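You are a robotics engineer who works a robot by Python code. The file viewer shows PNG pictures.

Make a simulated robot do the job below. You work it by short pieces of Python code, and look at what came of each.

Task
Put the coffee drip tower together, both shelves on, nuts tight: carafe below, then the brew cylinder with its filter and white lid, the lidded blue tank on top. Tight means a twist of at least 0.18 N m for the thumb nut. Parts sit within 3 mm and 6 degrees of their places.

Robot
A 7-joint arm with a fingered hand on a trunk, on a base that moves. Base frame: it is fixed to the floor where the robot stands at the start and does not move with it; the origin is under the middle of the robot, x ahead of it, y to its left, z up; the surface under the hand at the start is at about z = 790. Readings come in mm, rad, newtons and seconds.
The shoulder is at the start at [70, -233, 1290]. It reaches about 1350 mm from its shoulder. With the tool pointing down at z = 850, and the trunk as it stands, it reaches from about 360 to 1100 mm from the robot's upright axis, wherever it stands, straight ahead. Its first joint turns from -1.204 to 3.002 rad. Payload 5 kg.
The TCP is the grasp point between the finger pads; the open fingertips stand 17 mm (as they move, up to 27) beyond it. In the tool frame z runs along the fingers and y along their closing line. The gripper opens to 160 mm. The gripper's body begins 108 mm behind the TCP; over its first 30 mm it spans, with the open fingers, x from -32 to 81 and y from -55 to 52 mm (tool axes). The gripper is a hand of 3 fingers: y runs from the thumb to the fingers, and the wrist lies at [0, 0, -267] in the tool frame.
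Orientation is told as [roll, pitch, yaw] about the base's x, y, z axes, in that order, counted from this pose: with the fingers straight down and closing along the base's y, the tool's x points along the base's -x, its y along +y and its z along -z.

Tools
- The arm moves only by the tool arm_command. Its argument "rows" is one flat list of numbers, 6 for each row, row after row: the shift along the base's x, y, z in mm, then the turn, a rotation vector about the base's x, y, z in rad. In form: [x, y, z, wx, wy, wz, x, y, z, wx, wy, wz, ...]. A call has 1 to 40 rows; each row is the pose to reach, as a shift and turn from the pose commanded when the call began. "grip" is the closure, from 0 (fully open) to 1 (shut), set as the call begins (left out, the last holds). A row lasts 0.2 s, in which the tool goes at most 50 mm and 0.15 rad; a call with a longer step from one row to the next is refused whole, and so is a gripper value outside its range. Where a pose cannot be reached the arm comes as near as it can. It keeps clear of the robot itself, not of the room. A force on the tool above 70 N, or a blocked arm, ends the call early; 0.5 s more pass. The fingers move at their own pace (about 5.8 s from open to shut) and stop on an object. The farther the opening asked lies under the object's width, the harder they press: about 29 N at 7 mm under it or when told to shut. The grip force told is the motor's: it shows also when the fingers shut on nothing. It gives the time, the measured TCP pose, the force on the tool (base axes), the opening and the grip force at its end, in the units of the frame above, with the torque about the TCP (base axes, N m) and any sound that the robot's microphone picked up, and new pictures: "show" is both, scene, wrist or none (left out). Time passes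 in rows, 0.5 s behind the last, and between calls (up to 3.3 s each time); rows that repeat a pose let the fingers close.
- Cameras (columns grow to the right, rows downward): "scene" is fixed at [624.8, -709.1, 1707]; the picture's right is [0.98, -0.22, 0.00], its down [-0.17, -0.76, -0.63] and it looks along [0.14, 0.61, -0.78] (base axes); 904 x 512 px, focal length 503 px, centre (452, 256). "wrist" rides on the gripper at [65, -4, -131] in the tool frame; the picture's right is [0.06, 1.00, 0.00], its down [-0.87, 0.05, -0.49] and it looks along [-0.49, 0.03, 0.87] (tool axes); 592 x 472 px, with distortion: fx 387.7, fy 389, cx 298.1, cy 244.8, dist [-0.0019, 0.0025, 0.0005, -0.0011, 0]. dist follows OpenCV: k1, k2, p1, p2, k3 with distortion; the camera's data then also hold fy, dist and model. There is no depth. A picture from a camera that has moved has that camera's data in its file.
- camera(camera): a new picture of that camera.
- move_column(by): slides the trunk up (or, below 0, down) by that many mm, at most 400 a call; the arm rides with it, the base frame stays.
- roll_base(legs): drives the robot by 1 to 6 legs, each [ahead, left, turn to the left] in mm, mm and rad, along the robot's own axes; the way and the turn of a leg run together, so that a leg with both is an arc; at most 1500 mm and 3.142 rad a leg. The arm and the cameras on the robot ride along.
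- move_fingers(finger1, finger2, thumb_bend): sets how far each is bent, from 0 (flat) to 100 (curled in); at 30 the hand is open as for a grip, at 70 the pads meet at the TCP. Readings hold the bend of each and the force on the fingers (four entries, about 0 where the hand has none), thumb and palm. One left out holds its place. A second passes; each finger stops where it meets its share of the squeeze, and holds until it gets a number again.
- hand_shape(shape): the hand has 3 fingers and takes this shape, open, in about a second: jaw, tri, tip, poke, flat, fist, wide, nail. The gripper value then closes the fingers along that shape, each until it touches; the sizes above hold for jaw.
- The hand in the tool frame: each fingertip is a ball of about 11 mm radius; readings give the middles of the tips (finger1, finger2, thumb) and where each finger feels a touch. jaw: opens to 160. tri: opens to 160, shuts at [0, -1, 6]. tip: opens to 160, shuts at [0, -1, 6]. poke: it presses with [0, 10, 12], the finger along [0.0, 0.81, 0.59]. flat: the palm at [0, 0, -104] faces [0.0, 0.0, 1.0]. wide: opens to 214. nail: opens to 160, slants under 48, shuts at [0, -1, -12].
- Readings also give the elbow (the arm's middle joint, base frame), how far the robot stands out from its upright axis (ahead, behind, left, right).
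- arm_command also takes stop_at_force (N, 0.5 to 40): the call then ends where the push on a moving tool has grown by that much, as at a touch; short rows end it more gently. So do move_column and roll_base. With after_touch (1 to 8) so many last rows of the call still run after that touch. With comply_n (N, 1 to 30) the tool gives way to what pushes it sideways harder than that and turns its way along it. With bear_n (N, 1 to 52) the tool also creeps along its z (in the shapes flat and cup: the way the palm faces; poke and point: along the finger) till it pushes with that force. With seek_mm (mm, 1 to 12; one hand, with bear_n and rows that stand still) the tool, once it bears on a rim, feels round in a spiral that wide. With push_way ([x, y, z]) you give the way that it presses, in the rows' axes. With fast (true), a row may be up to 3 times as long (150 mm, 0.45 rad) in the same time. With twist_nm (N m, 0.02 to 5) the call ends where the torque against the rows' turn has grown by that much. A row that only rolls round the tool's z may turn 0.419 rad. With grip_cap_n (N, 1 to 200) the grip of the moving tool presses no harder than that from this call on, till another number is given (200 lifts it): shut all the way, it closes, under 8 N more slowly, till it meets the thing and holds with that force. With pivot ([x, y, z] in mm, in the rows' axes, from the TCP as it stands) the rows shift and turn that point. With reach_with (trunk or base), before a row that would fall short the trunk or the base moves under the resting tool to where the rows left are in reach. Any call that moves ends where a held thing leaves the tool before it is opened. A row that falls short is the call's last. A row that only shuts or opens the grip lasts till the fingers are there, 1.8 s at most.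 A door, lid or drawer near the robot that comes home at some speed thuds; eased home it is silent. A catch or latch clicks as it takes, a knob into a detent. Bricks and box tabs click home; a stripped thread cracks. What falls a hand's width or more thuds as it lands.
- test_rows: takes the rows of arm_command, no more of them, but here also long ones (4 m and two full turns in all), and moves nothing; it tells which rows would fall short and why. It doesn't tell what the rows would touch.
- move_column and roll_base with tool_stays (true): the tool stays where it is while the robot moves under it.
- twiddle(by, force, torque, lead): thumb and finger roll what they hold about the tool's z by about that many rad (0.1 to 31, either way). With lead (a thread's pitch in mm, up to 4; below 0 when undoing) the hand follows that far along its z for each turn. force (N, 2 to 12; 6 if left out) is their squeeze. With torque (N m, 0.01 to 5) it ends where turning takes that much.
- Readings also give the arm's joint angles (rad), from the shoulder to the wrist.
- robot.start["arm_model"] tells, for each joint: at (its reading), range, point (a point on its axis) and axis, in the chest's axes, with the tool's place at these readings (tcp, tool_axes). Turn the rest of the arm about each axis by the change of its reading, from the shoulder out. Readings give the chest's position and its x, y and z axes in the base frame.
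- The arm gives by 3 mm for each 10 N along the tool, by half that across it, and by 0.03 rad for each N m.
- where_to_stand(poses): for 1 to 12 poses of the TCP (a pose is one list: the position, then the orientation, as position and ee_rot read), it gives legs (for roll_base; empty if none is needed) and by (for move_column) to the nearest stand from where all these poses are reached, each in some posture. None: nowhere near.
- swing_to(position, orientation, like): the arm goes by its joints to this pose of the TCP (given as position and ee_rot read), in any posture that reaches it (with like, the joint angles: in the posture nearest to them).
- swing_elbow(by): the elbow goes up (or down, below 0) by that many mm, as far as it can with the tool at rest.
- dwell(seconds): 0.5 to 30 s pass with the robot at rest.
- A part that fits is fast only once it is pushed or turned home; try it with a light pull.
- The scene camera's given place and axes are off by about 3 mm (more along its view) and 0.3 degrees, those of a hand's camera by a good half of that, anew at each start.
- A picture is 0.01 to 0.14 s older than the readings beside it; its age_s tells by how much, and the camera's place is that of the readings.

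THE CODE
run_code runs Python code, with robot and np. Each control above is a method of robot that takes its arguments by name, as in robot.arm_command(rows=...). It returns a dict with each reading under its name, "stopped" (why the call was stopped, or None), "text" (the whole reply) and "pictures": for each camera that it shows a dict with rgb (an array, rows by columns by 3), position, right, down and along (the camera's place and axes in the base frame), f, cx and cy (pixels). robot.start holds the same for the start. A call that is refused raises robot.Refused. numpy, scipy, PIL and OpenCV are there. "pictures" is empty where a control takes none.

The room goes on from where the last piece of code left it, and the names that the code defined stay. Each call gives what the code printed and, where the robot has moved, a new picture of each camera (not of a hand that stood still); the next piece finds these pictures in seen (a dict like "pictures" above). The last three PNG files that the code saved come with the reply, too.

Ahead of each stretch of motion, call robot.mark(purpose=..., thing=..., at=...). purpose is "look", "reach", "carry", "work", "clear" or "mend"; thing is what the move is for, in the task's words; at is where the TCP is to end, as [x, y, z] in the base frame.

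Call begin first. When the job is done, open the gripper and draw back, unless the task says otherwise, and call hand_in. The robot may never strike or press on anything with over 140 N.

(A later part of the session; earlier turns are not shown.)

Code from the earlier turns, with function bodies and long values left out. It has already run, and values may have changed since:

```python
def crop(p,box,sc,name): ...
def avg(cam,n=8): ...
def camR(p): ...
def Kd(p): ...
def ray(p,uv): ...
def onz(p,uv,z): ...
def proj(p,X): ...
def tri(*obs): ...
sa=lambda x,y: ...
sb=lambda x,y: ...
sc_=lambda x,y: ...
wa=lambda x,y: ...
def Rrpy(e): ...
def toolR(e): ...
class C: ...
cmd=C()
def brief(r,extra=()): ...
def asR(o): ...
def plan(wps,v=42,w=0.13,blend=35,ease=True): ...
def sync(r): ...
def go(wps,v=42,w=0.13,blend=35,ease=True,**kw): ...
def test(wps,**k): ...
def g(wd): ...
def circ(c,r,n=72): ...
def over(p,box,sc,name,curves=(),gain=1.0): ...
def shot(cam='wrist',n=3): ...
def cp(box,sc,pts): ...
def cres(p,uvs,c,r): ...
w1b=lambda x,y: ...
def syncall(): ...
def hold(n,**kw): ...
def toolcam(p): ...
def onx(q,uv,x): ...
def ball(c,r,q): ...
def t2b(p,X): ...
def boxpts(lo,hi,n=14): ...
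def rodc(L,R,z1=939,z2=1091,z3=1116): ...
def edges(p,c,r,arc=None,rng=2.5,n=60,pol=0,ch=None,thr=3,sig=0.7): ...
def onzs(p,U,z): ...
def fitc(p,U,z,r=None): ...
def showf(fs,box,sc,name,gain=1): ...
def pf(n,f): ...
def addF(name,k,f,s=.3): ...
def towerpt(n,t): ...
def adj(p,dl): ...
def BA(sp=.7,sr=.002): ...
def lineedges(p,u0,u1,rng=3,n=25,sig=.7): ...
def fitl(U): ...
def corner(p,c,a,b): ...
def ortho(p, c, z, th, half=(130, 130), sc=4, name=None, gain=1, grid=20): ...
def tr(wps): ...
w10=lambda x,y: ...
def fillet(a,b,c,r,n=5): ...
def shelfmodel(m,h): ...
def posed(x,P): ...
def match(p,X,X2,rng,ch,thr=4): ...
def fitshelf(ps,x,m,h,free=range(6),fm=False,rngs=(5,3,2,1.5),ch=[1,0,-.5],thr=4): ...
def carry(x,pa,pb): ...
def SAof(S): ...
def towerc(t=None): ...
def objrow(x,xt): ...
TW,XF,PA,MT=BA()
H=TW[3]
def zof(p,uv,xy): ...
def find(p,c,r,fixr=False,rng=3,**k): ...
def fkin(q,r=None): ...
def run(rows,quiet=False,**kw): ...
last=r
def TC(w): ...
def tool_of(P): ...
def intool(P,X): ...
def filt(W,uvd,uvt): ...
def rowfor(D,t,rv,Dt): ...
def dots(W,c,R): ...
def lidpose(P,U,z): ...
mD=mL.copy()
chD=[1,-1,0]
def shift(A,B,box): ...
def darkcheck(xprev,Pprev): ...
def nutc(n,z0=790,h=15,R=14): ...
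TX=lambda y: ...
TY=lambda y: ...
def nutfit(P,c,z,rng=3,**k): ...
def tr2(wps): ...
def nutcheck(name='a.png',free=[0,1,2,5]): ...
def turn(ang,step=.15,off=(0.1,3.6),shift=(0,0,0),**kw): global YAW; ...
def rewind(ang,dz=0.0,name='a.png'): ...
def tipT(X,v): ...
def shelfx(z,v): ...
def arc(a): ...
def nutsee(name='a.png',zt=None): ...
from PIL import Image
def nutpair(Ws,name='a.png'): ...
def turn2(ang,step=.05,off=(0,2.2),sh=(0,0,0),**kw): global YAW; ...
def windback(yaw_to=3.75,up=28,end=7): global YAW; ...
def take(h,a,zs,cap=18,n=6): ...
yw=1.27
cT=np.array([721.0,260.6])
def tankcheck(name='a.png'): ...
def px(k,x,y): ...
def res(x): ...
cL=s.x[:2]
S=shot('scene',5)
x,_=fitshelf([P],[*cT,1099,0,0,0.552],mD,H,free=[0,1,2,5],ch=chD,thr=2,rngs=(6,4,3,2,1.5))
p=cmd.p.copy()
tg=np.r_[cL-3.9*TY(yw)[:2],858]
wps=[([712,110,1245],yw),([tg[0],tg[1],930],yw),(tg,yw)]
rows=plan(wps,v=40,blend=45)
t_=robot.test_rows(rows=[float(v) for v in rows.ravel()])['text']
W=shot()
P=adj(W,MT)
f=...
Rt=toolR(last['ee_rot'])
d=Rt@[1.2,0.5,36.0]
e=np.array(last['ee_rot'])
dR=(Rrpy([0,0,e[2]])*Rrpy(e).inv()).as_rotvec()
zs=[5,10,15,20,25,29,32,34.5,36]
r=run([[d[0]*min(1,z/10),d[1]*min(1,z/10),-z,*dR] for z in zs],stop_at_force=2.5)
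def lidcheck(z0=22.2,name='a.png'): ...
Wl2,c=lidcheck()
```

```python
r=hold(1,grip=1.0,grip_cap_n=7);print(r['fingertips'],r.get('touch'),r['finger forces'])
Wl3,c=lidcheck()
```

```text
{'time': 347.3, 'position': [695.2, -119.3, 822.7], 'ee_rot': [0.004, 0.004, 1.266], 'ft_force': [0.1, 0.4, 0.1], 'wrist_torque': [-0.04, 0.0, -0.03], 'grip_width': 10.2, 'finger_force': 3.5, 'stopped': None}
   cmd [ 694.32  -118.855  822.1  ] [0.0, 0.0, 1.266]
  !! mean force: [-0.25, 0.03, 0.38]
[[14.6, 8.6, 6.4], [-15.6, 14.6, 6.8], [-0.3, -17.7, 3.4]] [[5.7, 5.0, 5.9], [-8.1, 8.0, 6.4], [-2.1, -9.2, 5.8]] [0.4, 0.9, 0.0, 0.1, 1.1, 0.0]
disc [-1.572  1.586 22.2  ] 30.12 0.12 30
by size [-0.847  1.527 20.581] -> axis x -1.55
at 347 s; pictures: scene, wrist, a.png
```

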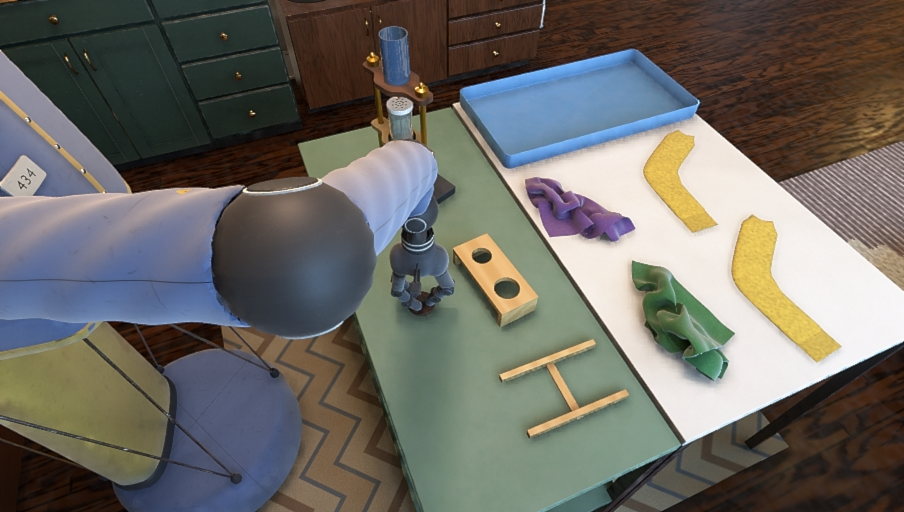

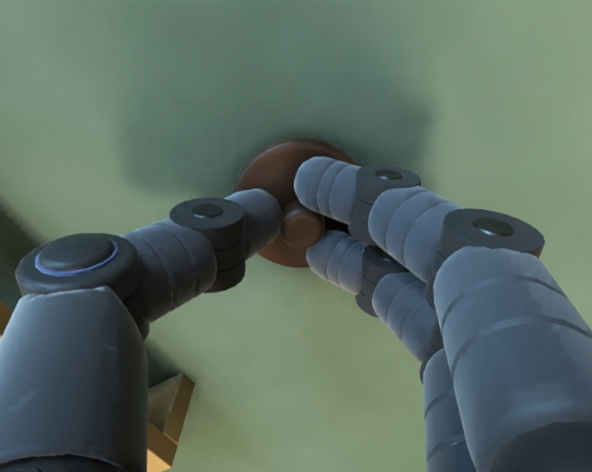

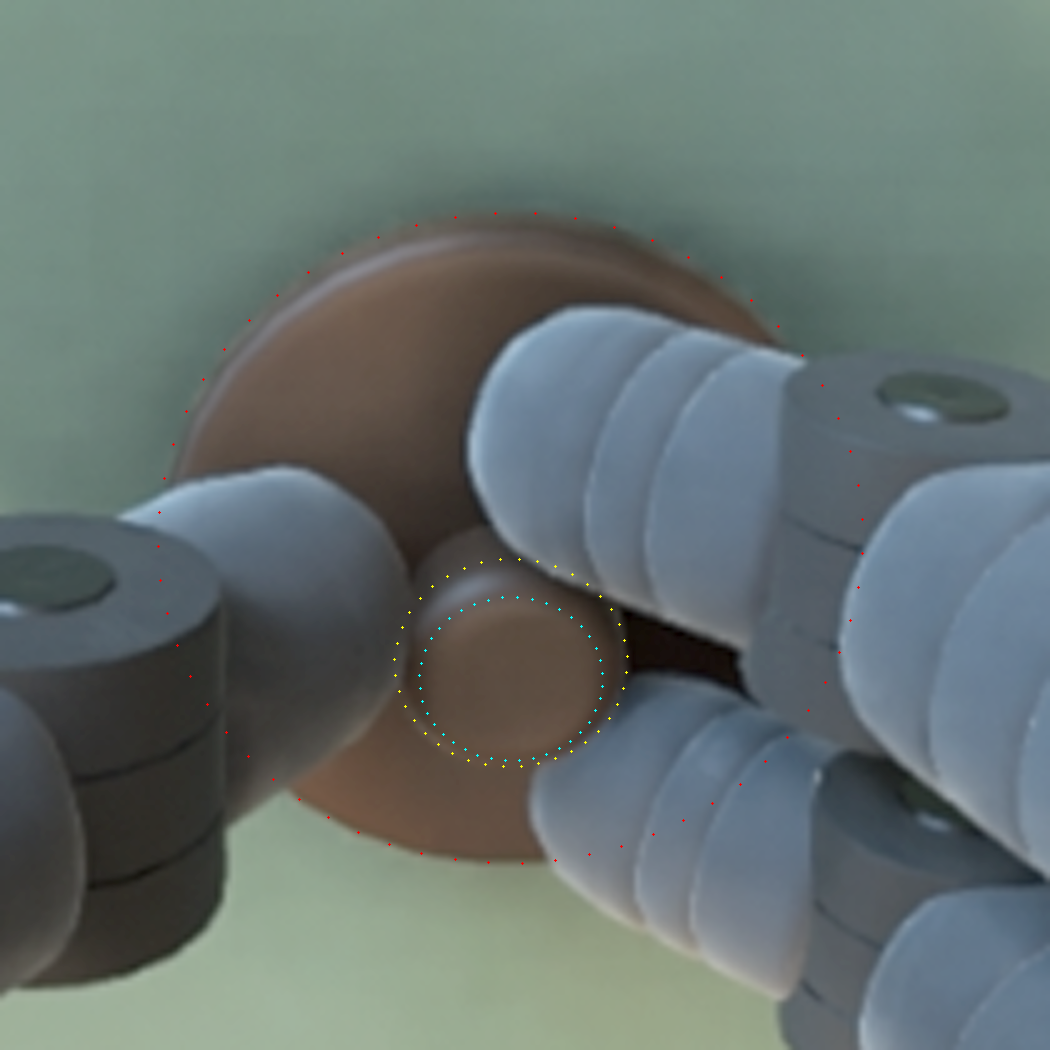

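```python
robot.mark(purpose='carry',thing='tank lid',at=[723.,260.,1229.])
r=run([[0,0,z,0,0,0] for z in (1,5,12,20,28)]);print(r['fingertips'],r.get('touch'),r['finger forces'])
Wl4,c=lidcheck();S=shot('scene')
Image.fromarray(S['rgb']).crop((375,240,465,330)).resize((900,900),Image.BICUBIC).save('s.png')
```

```text
{'time': 348.8, 'position': [694.7, -118.9, 850.5], 'ee_rot': [0.004, 0.004, 1.266], 'ft_force': [0.1, -0.1, -0.1], 'wrist_torque': [-0.01, 0.0, 0.07], 'grip_width': 9.2, 'finger_force': 5.3, 'stopped': None}
   cmd [ 694.32  -118.855  850.1  ] [0.0, 0.0, 1.266]
[[15.5, 7.3, 5.4], [-14.5, 14.7, 5.8], [-0.3, -17.7, 3.4]] [[6.4, 4.6, 4.7], [-7.8, 8.4, 6.0], [-1.4, -9.8, 6.3]] [0.7, 1.6, 0.0, 0.0, 2.2, 0.0]
disc [-1.565  1.639 22.2  ] 30.15 0.15 29
by size [-0.781  1.575 20.449] -> axis x -1.48
at 349 s; pictures: scene, wrist, a.png, s.png
```

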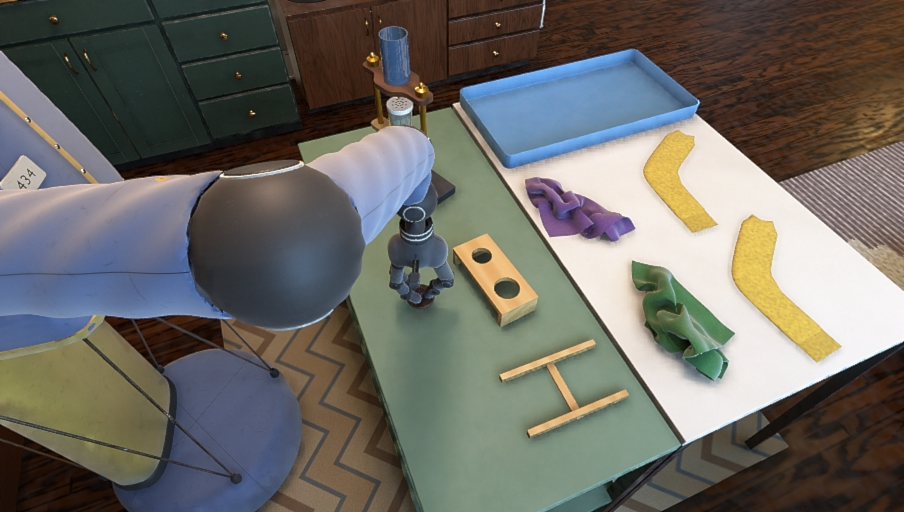

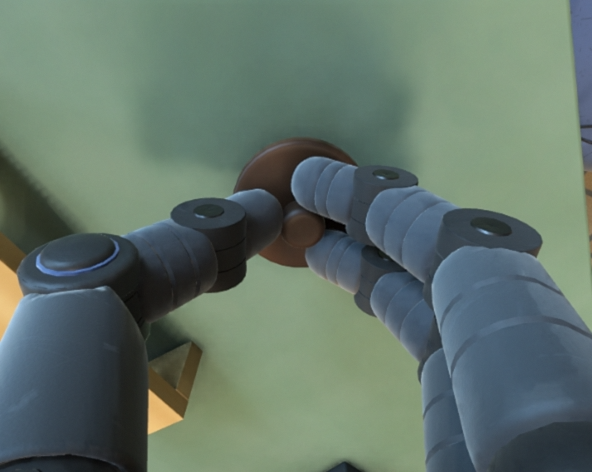

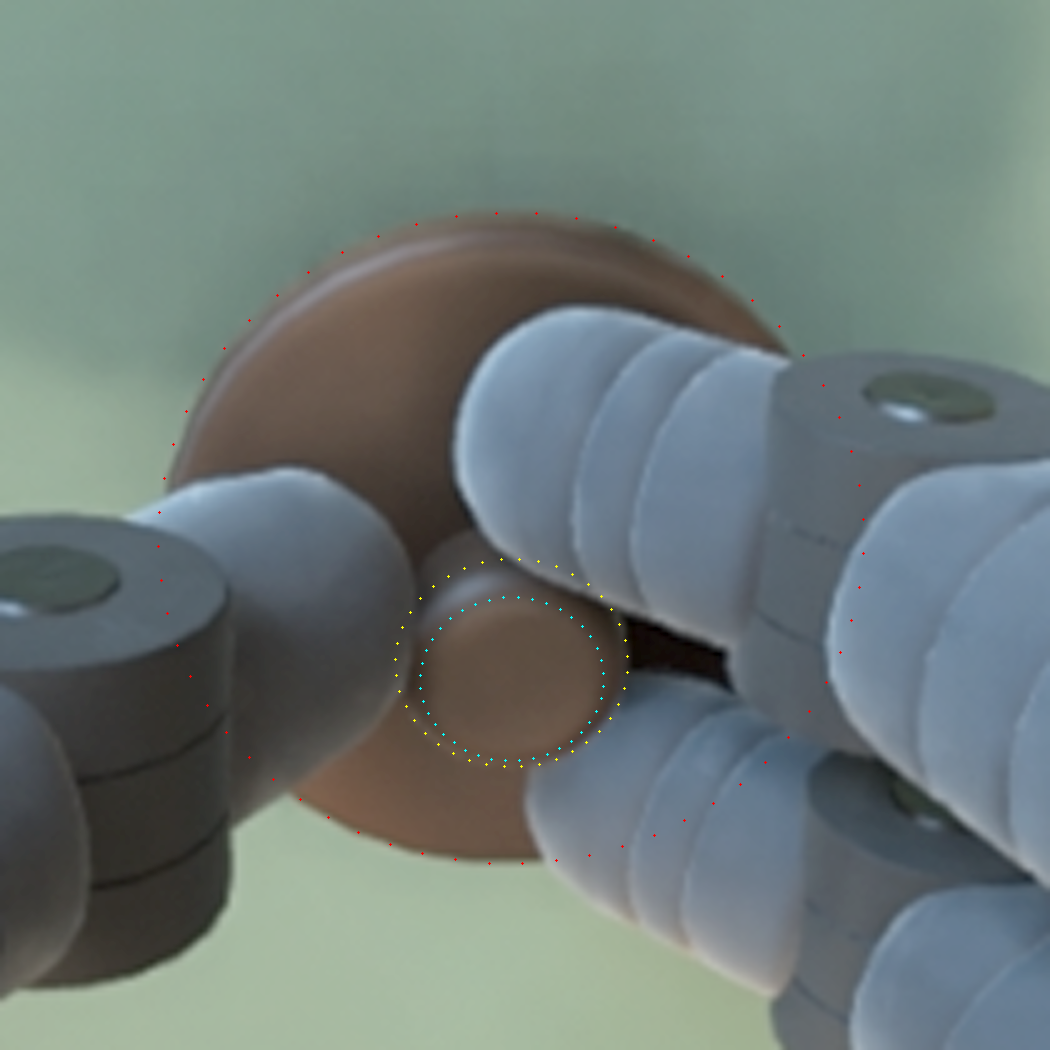

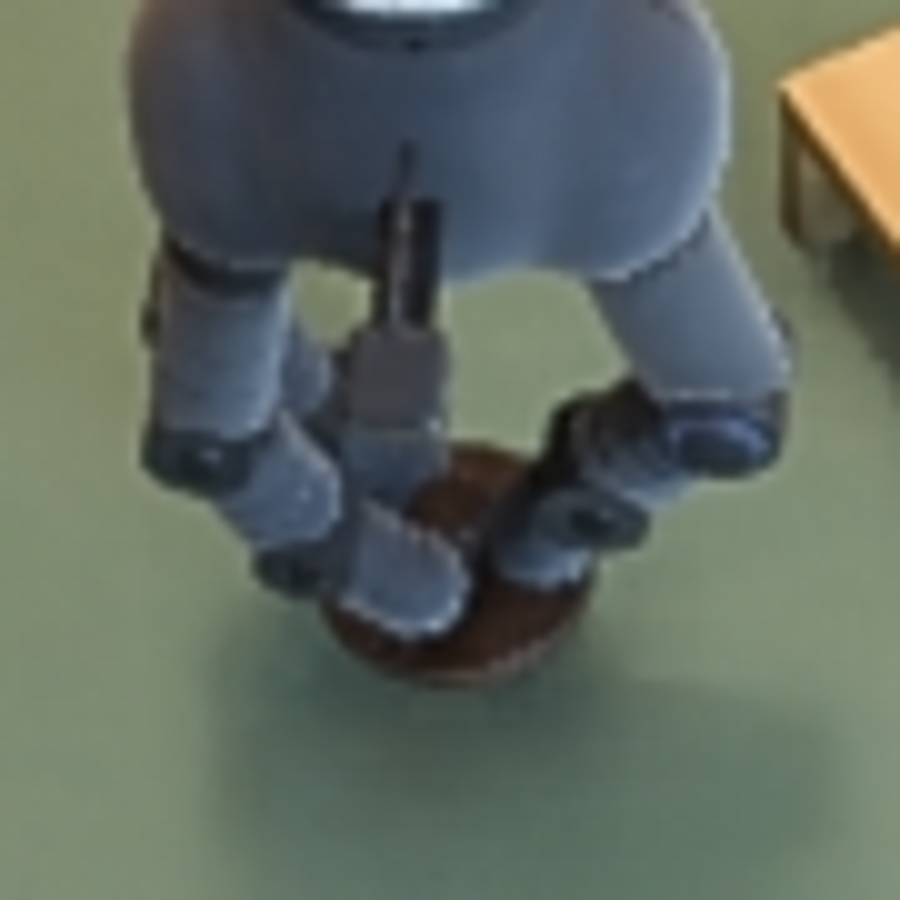

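```python
syncall();p=cmd.p.copy();cK2=np.array([721.8,260.2])
tg=np.r_[cK2-1.65*TY(yw)[:2]+2.1*TX(yw)[:2],1248]
wps=[([p[0],p[1]+10,960],yw),([712,110,1275],yw),([tg[0],tg[1],1280],yw),(tg,yw)]
rows=plan(wps,v=32,blend=45);print(len(rows))
t_=robot.test_rows(rows=[float(v) for v in rows.ravel()])['text'];assert t_.startswith('every'),t_
r=run(rows);print(r['fingertips'],r.get('touch'),r['finger forces'])
W=shot();P=adj(W,MT);q=TC(W);t,Rt=tool_of(P);Wl5=W
x,_=fitshelf([P],[*cT,1099,0,0,0.554],mD,H,free=[0,1,2,5],ch=chD,thr=2,rngs=(6,4,3,2,1.5))
rim=(x[:3]+[0.985,-0.15,101.7]-t)@Rt;print('rim in tool (from shelf)',rim)
over(q,(170,20,430,300),4,'a.png',[(posed(x,shelfmodel(mD,H)[0])-t)@Rt,circ([-1.565,1.639,22.2],30.15,60),circ(rim,28.8,60)],gain=1.4)
print(shift(Wl4,W,(288,208,318,245)))
```

```text
23
{'time': 354.5, 'position': [725.5, 257.4, 1247.2], 'ee_rot': [0.0, 0.001, 1.277], 'ft_force': [-0.6, -0.3, -0.7], 'wrist_torque': [-0.01, 0.01, 0.01], 'grip_width': 8.8, 'finger_force': 5.3, 'stopped': None}
   cmd [ 722.754  257.705 1248.   ] [0.0, 0.0, 1.27]
[[15.5, 7.3, 5.4], [-14.8, 12.7, 6.5], [-0.3, -17.7, 3.4]] [[6.1, 2.8, 5.3], [-8.9, 7.2, 6.6], [-1.9, -9.2, 5.0]] [0.6, 2.7, 0.0, 0.0, 3.3, 0.0]
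n 90 med 0.117 pose [ 721.108  260.438 1098.562] [0.0, 0.0, 0.553]
rim in tool (from shelf) [-1.27   3.298 47.828]
(array([-0.93, -0.09], dtype=float32), 0.907)
at 354 s; pictures: scene, wrist, a.png
```

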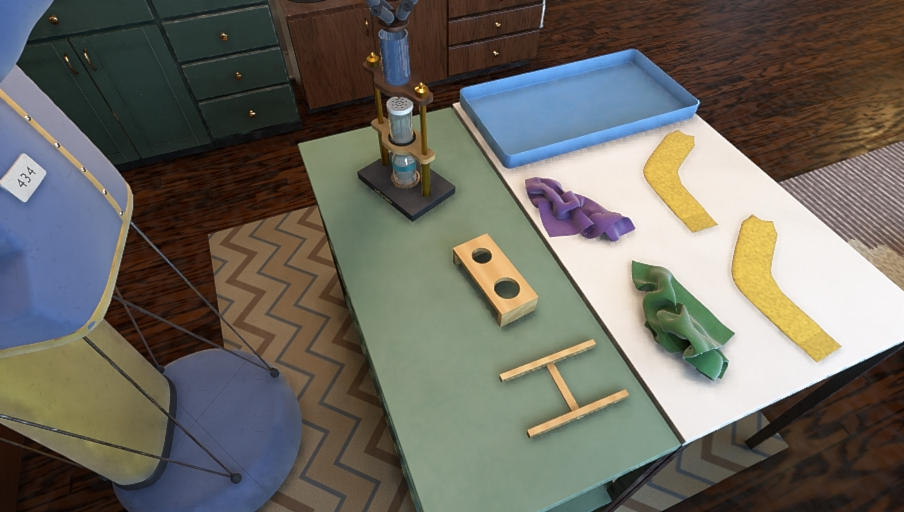

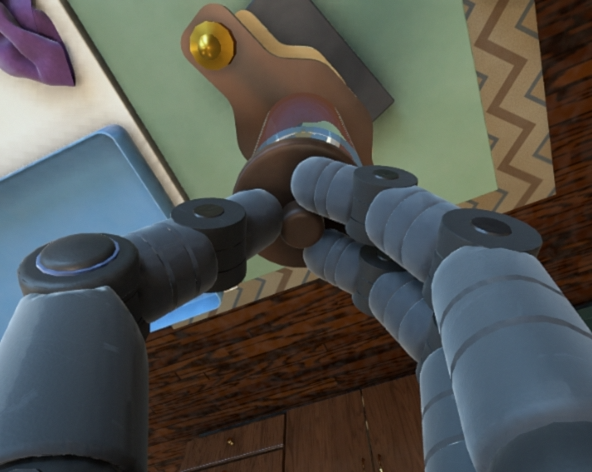

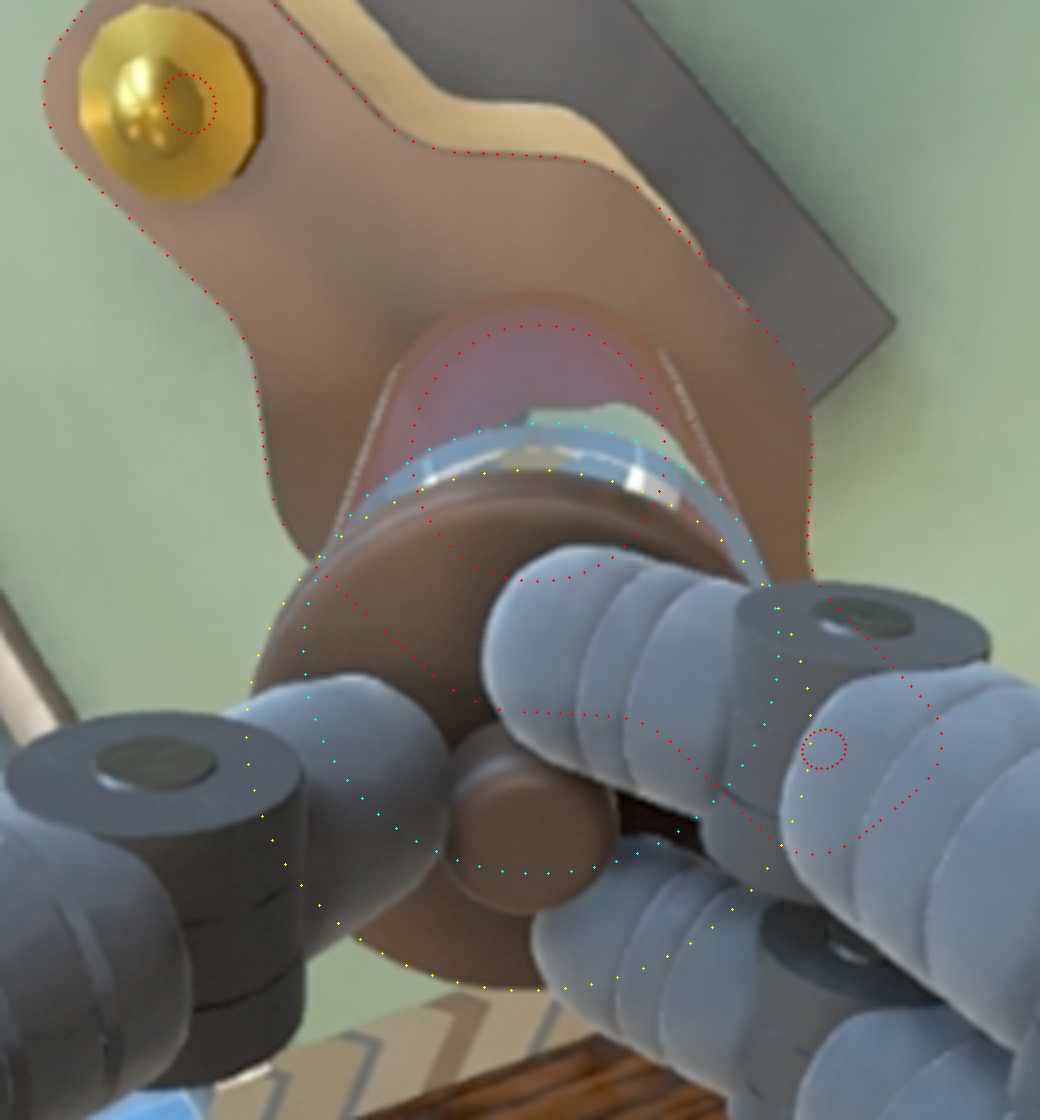

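```python
def rimcheck(name='a.png'):
    W=shot();P=adj(W,MT);q=TC(W);t,Rt=tool_of(P)
    x,_=fitshelf([P],[*cT,1099,0,0,0.554],mD,H,free=[0,1,2,5],ch=chD,thr=2,rngs=(6,4,3,2,1.5))
    rim=(x[:3]+[0.985,-0.15,101.7]-t)@Rt;print('rim in tool (from shelf)',rim)
    over(q,(190,60,420,290),5,name,[circ([-1.565,1.639,22.2],30.15,60),circ(rim,28.8,60)],gain=1.4)
    return W,rim
syncall();Rt=toolR(last['ee_rot']);d=Rt@[0.7,1.75,11.5]
r=run([[d[0]*.6,d[1]*.6,d[2]*.45,0,0,0],[d[0],d[1],d[2]*.8,0,0,0],[*d,0,0,0]])
Wl6,rim=rimcheck();print(shift(Wl5,Wl6,(288,208,318,245)))
```

```text
{'time': 355.3, 'position': [721.1, 255.3, 1235.8], 'ee_rot': [0.0, 0.001, 1.277], 'ft_force': [0.3, -0.2, 0.3], 'wrist_torque': [0.04, 0.0, 0.0], 'grip_width': 8.5, 'finger_force': 4.7, 'stopped': None}
   cmd [ 723.619  257.226 1235.701] [0.0, 0.001, 1.277]
n 91 med 0.17 pose [ 721.205  259.956 1098.202] [0.0, 0.0, 0.556]
rim in tool (from shelf) [-3.539  0.479 36.483]
(array([ 1.24, -0.95], dtype=float32), 0.947)
at 355 s; pictures: scene, wrist, a.png
```

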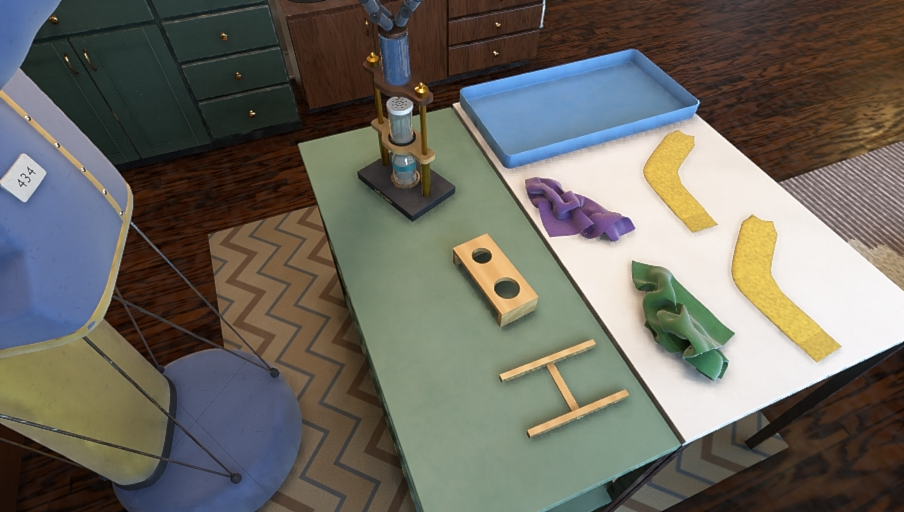

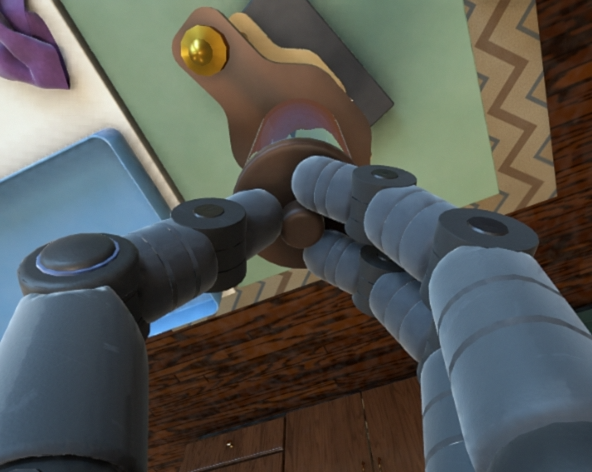

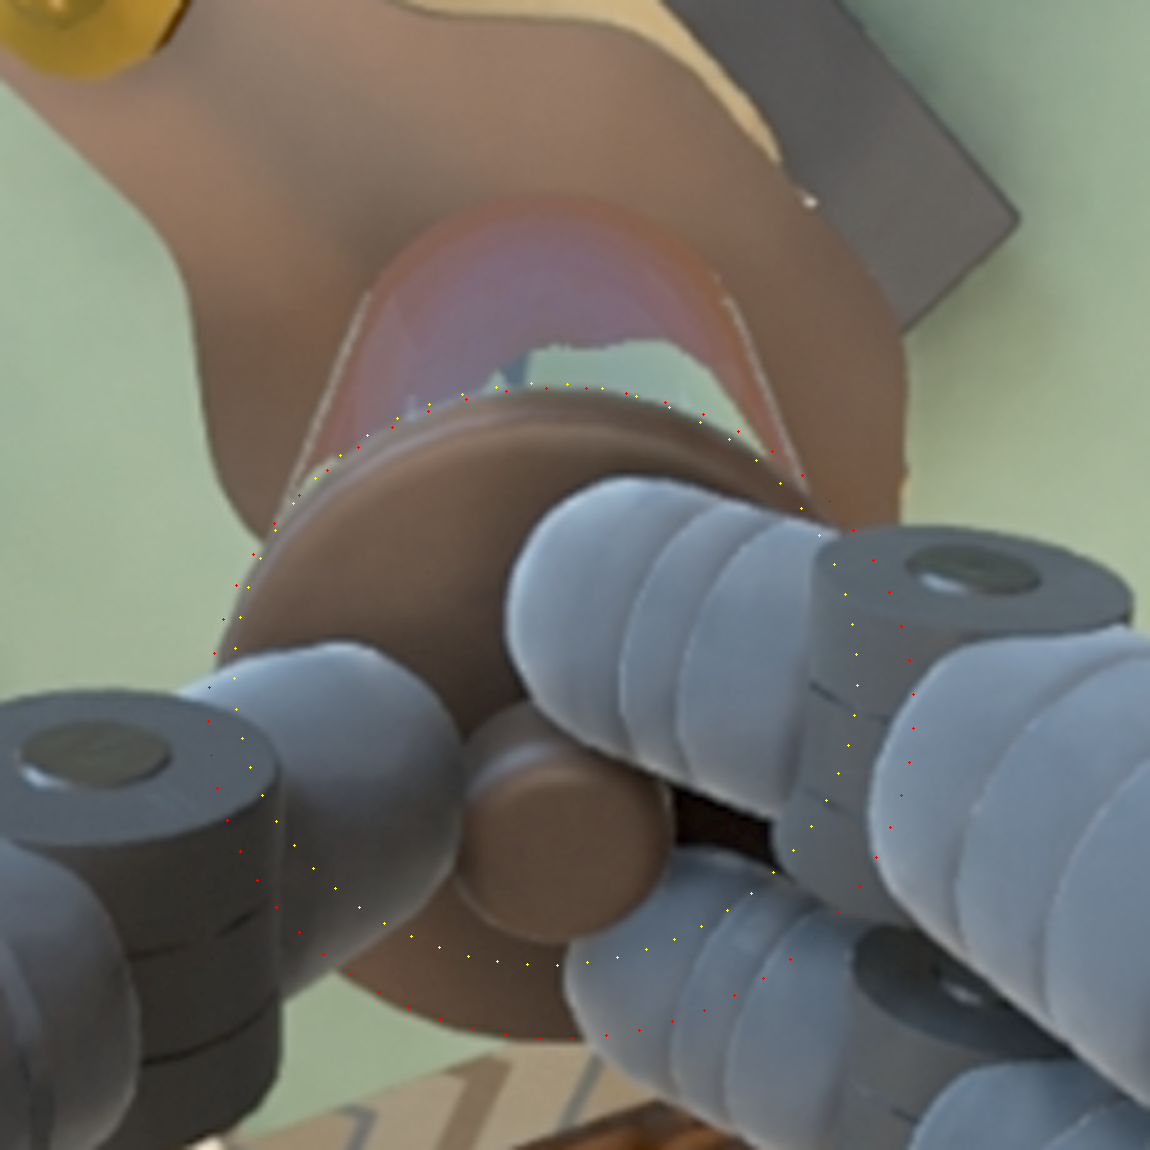

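```python
r=robot.dwell(seconds=0.5);last.update({k:v for k,v in r.items() if k!='pictures'});print(r['position'],r['fingertips'],r['finger forces'])
Wl6,rim=rimcheck()
```

```text
[721.0, 255.4, 1236.2] [[14.8, 7.2, 7.0], [-14.8, 12.7, 6.5], [-0.3, -17.7, 3.4]] [0.8, 2.7, 0.0, 0.1, 3.3, 0.1]
n 97 med 0.209 pose [ 721.145  259.998 1099.163] [0.0, 0.0, 0.5545]
rim in tool (from shelf) [-3.589  0.51  35.853]
at 356 s; pictures: scene, wrist, a.png
```

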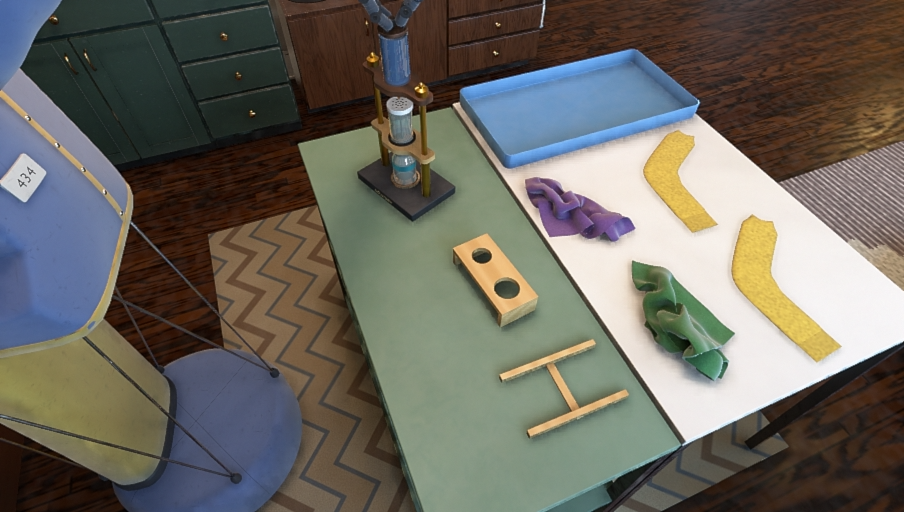

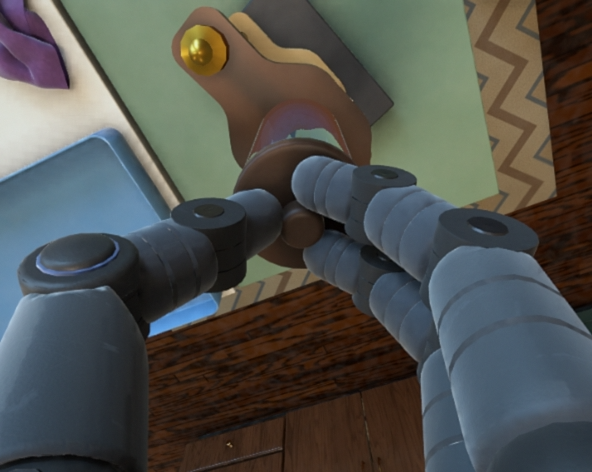

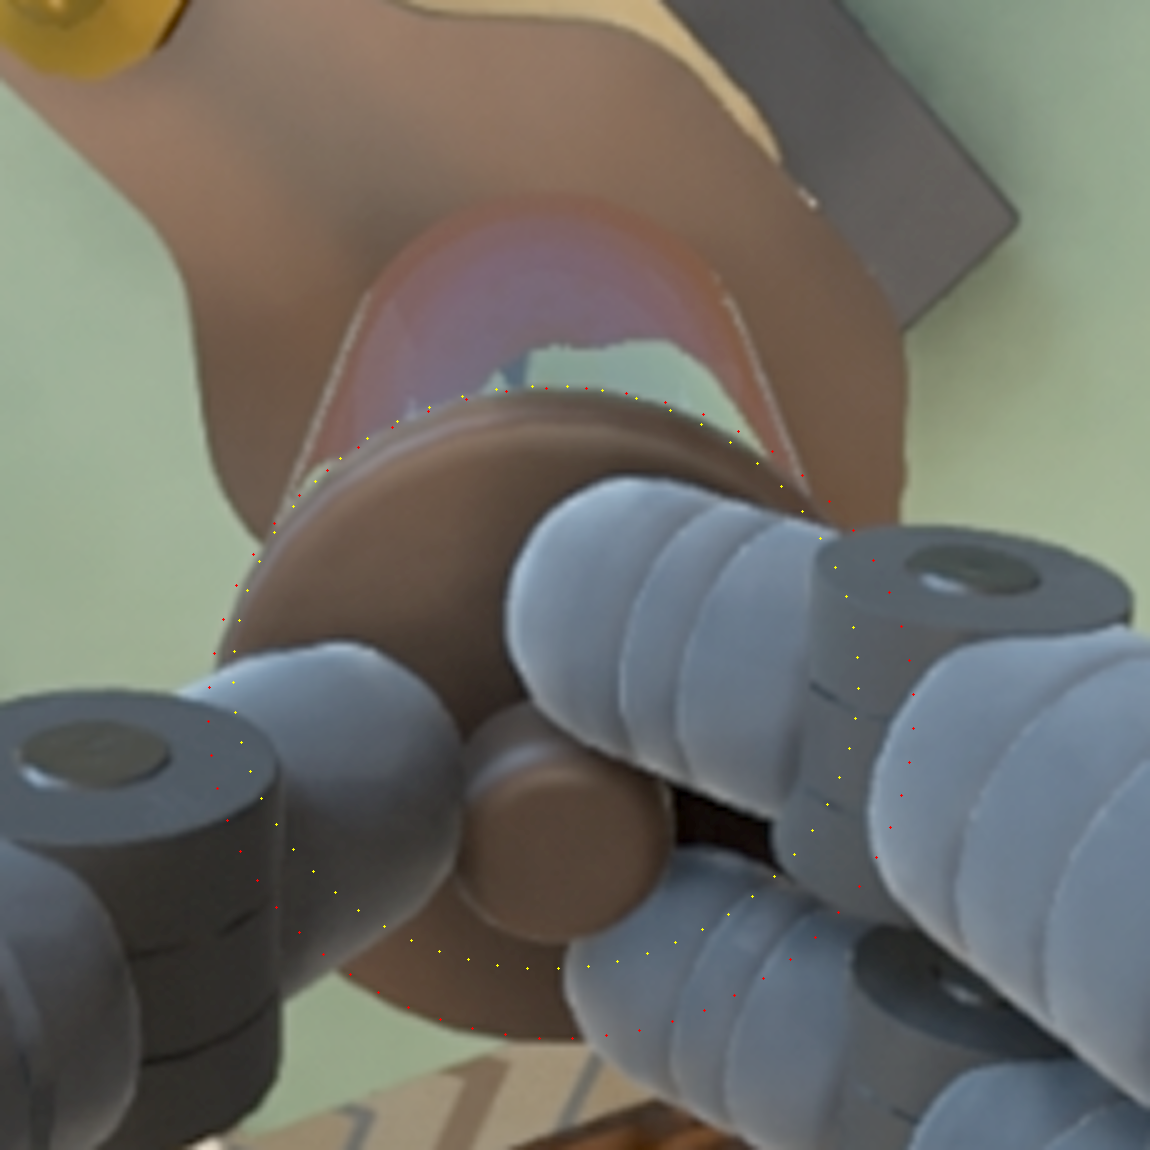

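```python
syncall();Rt=toolR(last['ee_rot']);d=Rt@[-1.0,-0.95,0]
r=run([[d[0],d[1],-z,0,0,0] for z in (0.8,2,3.5,5,6.5,8,9,10,11)],stop_at_force=2.5)
print(r['fingertips'],r.get('touch'),r['finger forces'])
Wl7,rim=rimcheck();S=shot('scene',5)
Image.fromarray(S['rgb']).crop((350,0,450,110)).resize((900,990),Image.BICUBIC).save('s.png')
```

```text
{'time': 357.7, 'position': [721.9, 258.0, 1229.5], 'ee_rot': [0.0, 0.001, 1.277], 'ft_force': [1.0, -0.2, 2.0], 'wrist_torque': [0.0, -0.02, 0.03], 'grip_width': 6.9, 'finger_force': 5.4, 'stopped': "stopped in row 7: the force on the tool changed by as much as was asked; the commanded pose now lies on the row's line, as far along as the tool got"}
   cmd [ 721.9  258.  1229.5] [0.0, 0.001, 1.277]
[[15.2, 5.5, 5.6], [-14.2, 12.7, 5.1], [0.2, -16.9, 4.7]] [[10.1, 4.2, 9.4], [-8.3, 8.1, 8.5], [-1.5, -7.5, 3.7]] [1.6, 3.9, 0.1, 0.0, 4.4, 0.0]
n 95 med 0.213 pose [ 722.084  261.093 1098.168] [0.0, 0.0, 0.554]
rim in tool (from shelf) [-2.123  0.509 29.927]
at 358 s; pictures: scene, wrist, a.png, s.png
```

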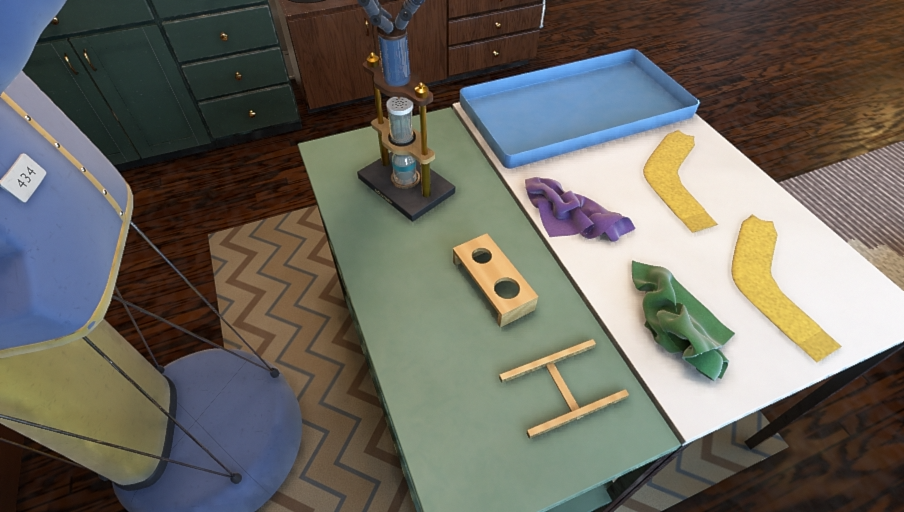

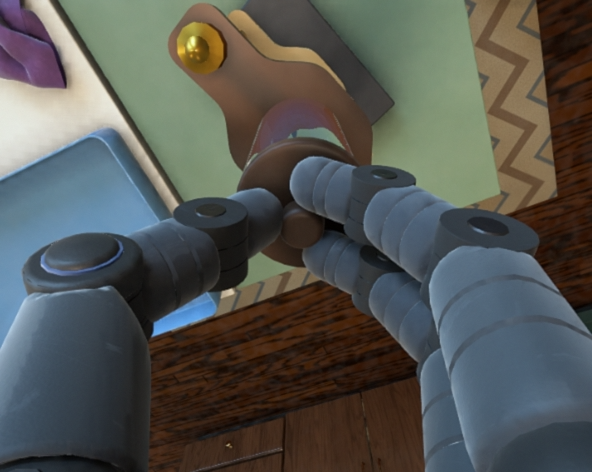

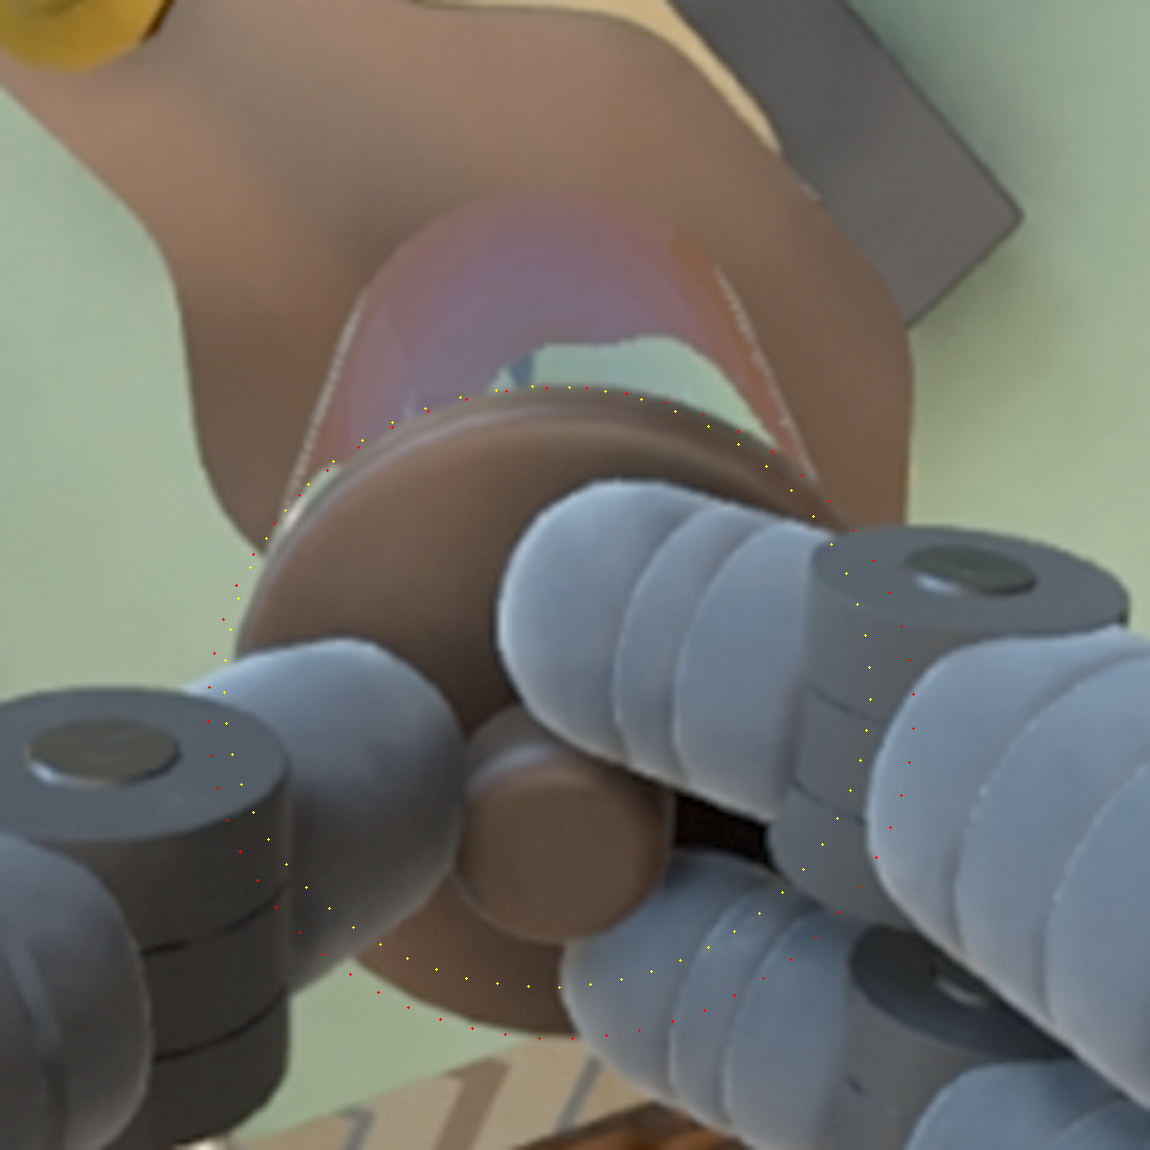

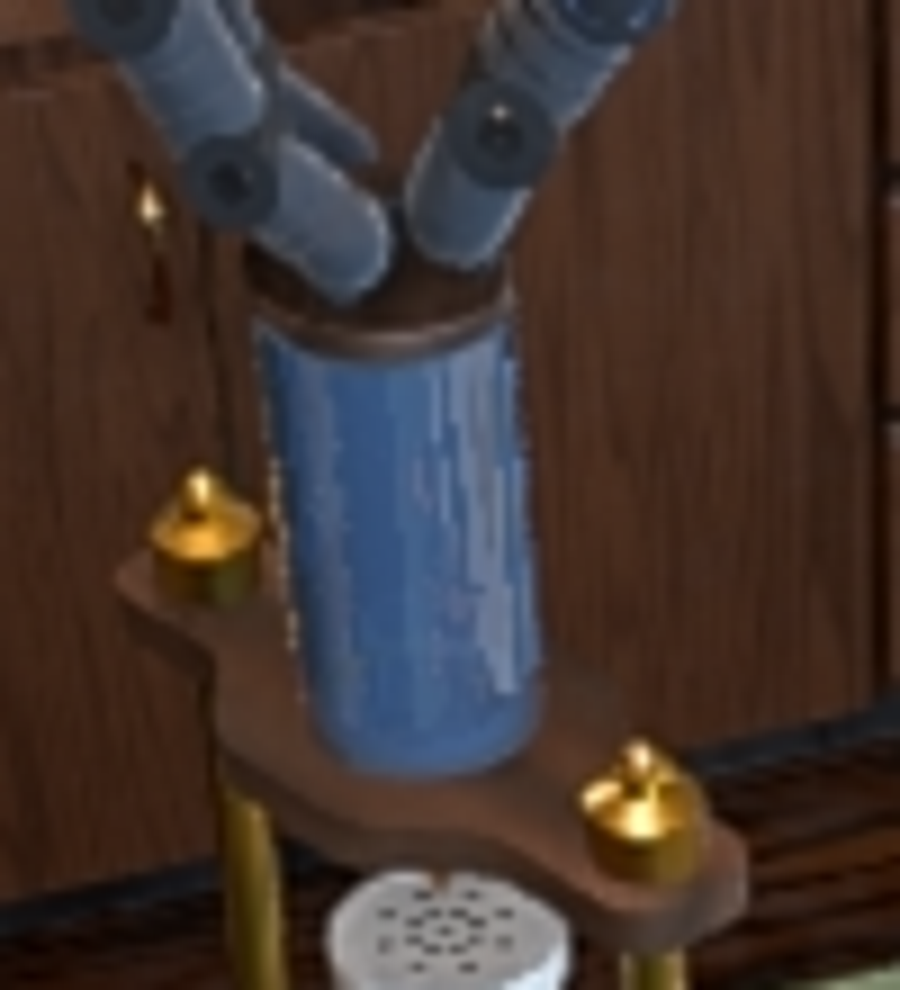

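```python
robot.mark(purpose='mend',thing='tank lid',at=[725.,257.,1228.])
syncall();Rt=toolR(last['ee_rot']);d=Rt@[0,-3.4,0]
r=run([[d[0]*s,d[1]*s,z,0,0,0] for s,z in ((0.1,0.9),(.45,1.1),(.8,1.1),(1,0.9))],stop_at_force=4)
print(r['fingertips'],r.get('touch'),r['finger forces'])
Wl8,rim=rimcheck();S=shot('scene',5)
Image.fromarray(S['rgb']).crop((350,0,450,110)).resize((900,990),Image.BICUBIC).save('s.png')
```

```text
{'time': 358.9, 'position': [725.4, 257.0, 1230.0], 'ee_rot': [0.002, 0.001, 1.277], 'ft_force': [-0.7, 0.5, -0.7], 'wrist_torque': [0.02, 0.03, 0.02], 'grip_width': 6.3, 'finger_force': 4.9, 'stopped': None}
   cmd [ 725.154  257.015 1230.4  ] [0.0, 0.001, 1.277]
[[15.5, 6.8, 6.2], [-14.6, 13.1, 6.7], [0.1, -17.2, 4.4]] [[7.0, 4.6, 6.2], [-9.9, 8.1, 6.1], [-1.8, -7.1, 3.7]] [1.3, 3.8, 0.1, 0.0, 3.6, 0.0]
n 92 med 0.178 pose [ 721.233  260.305 1098.012] [0.0, 0.0, 0.5539]
rim in tool (from shelf) [-2.124  4.586 30.624]
at 359 s; pictures: scene, wrist, a.png, s.png
```

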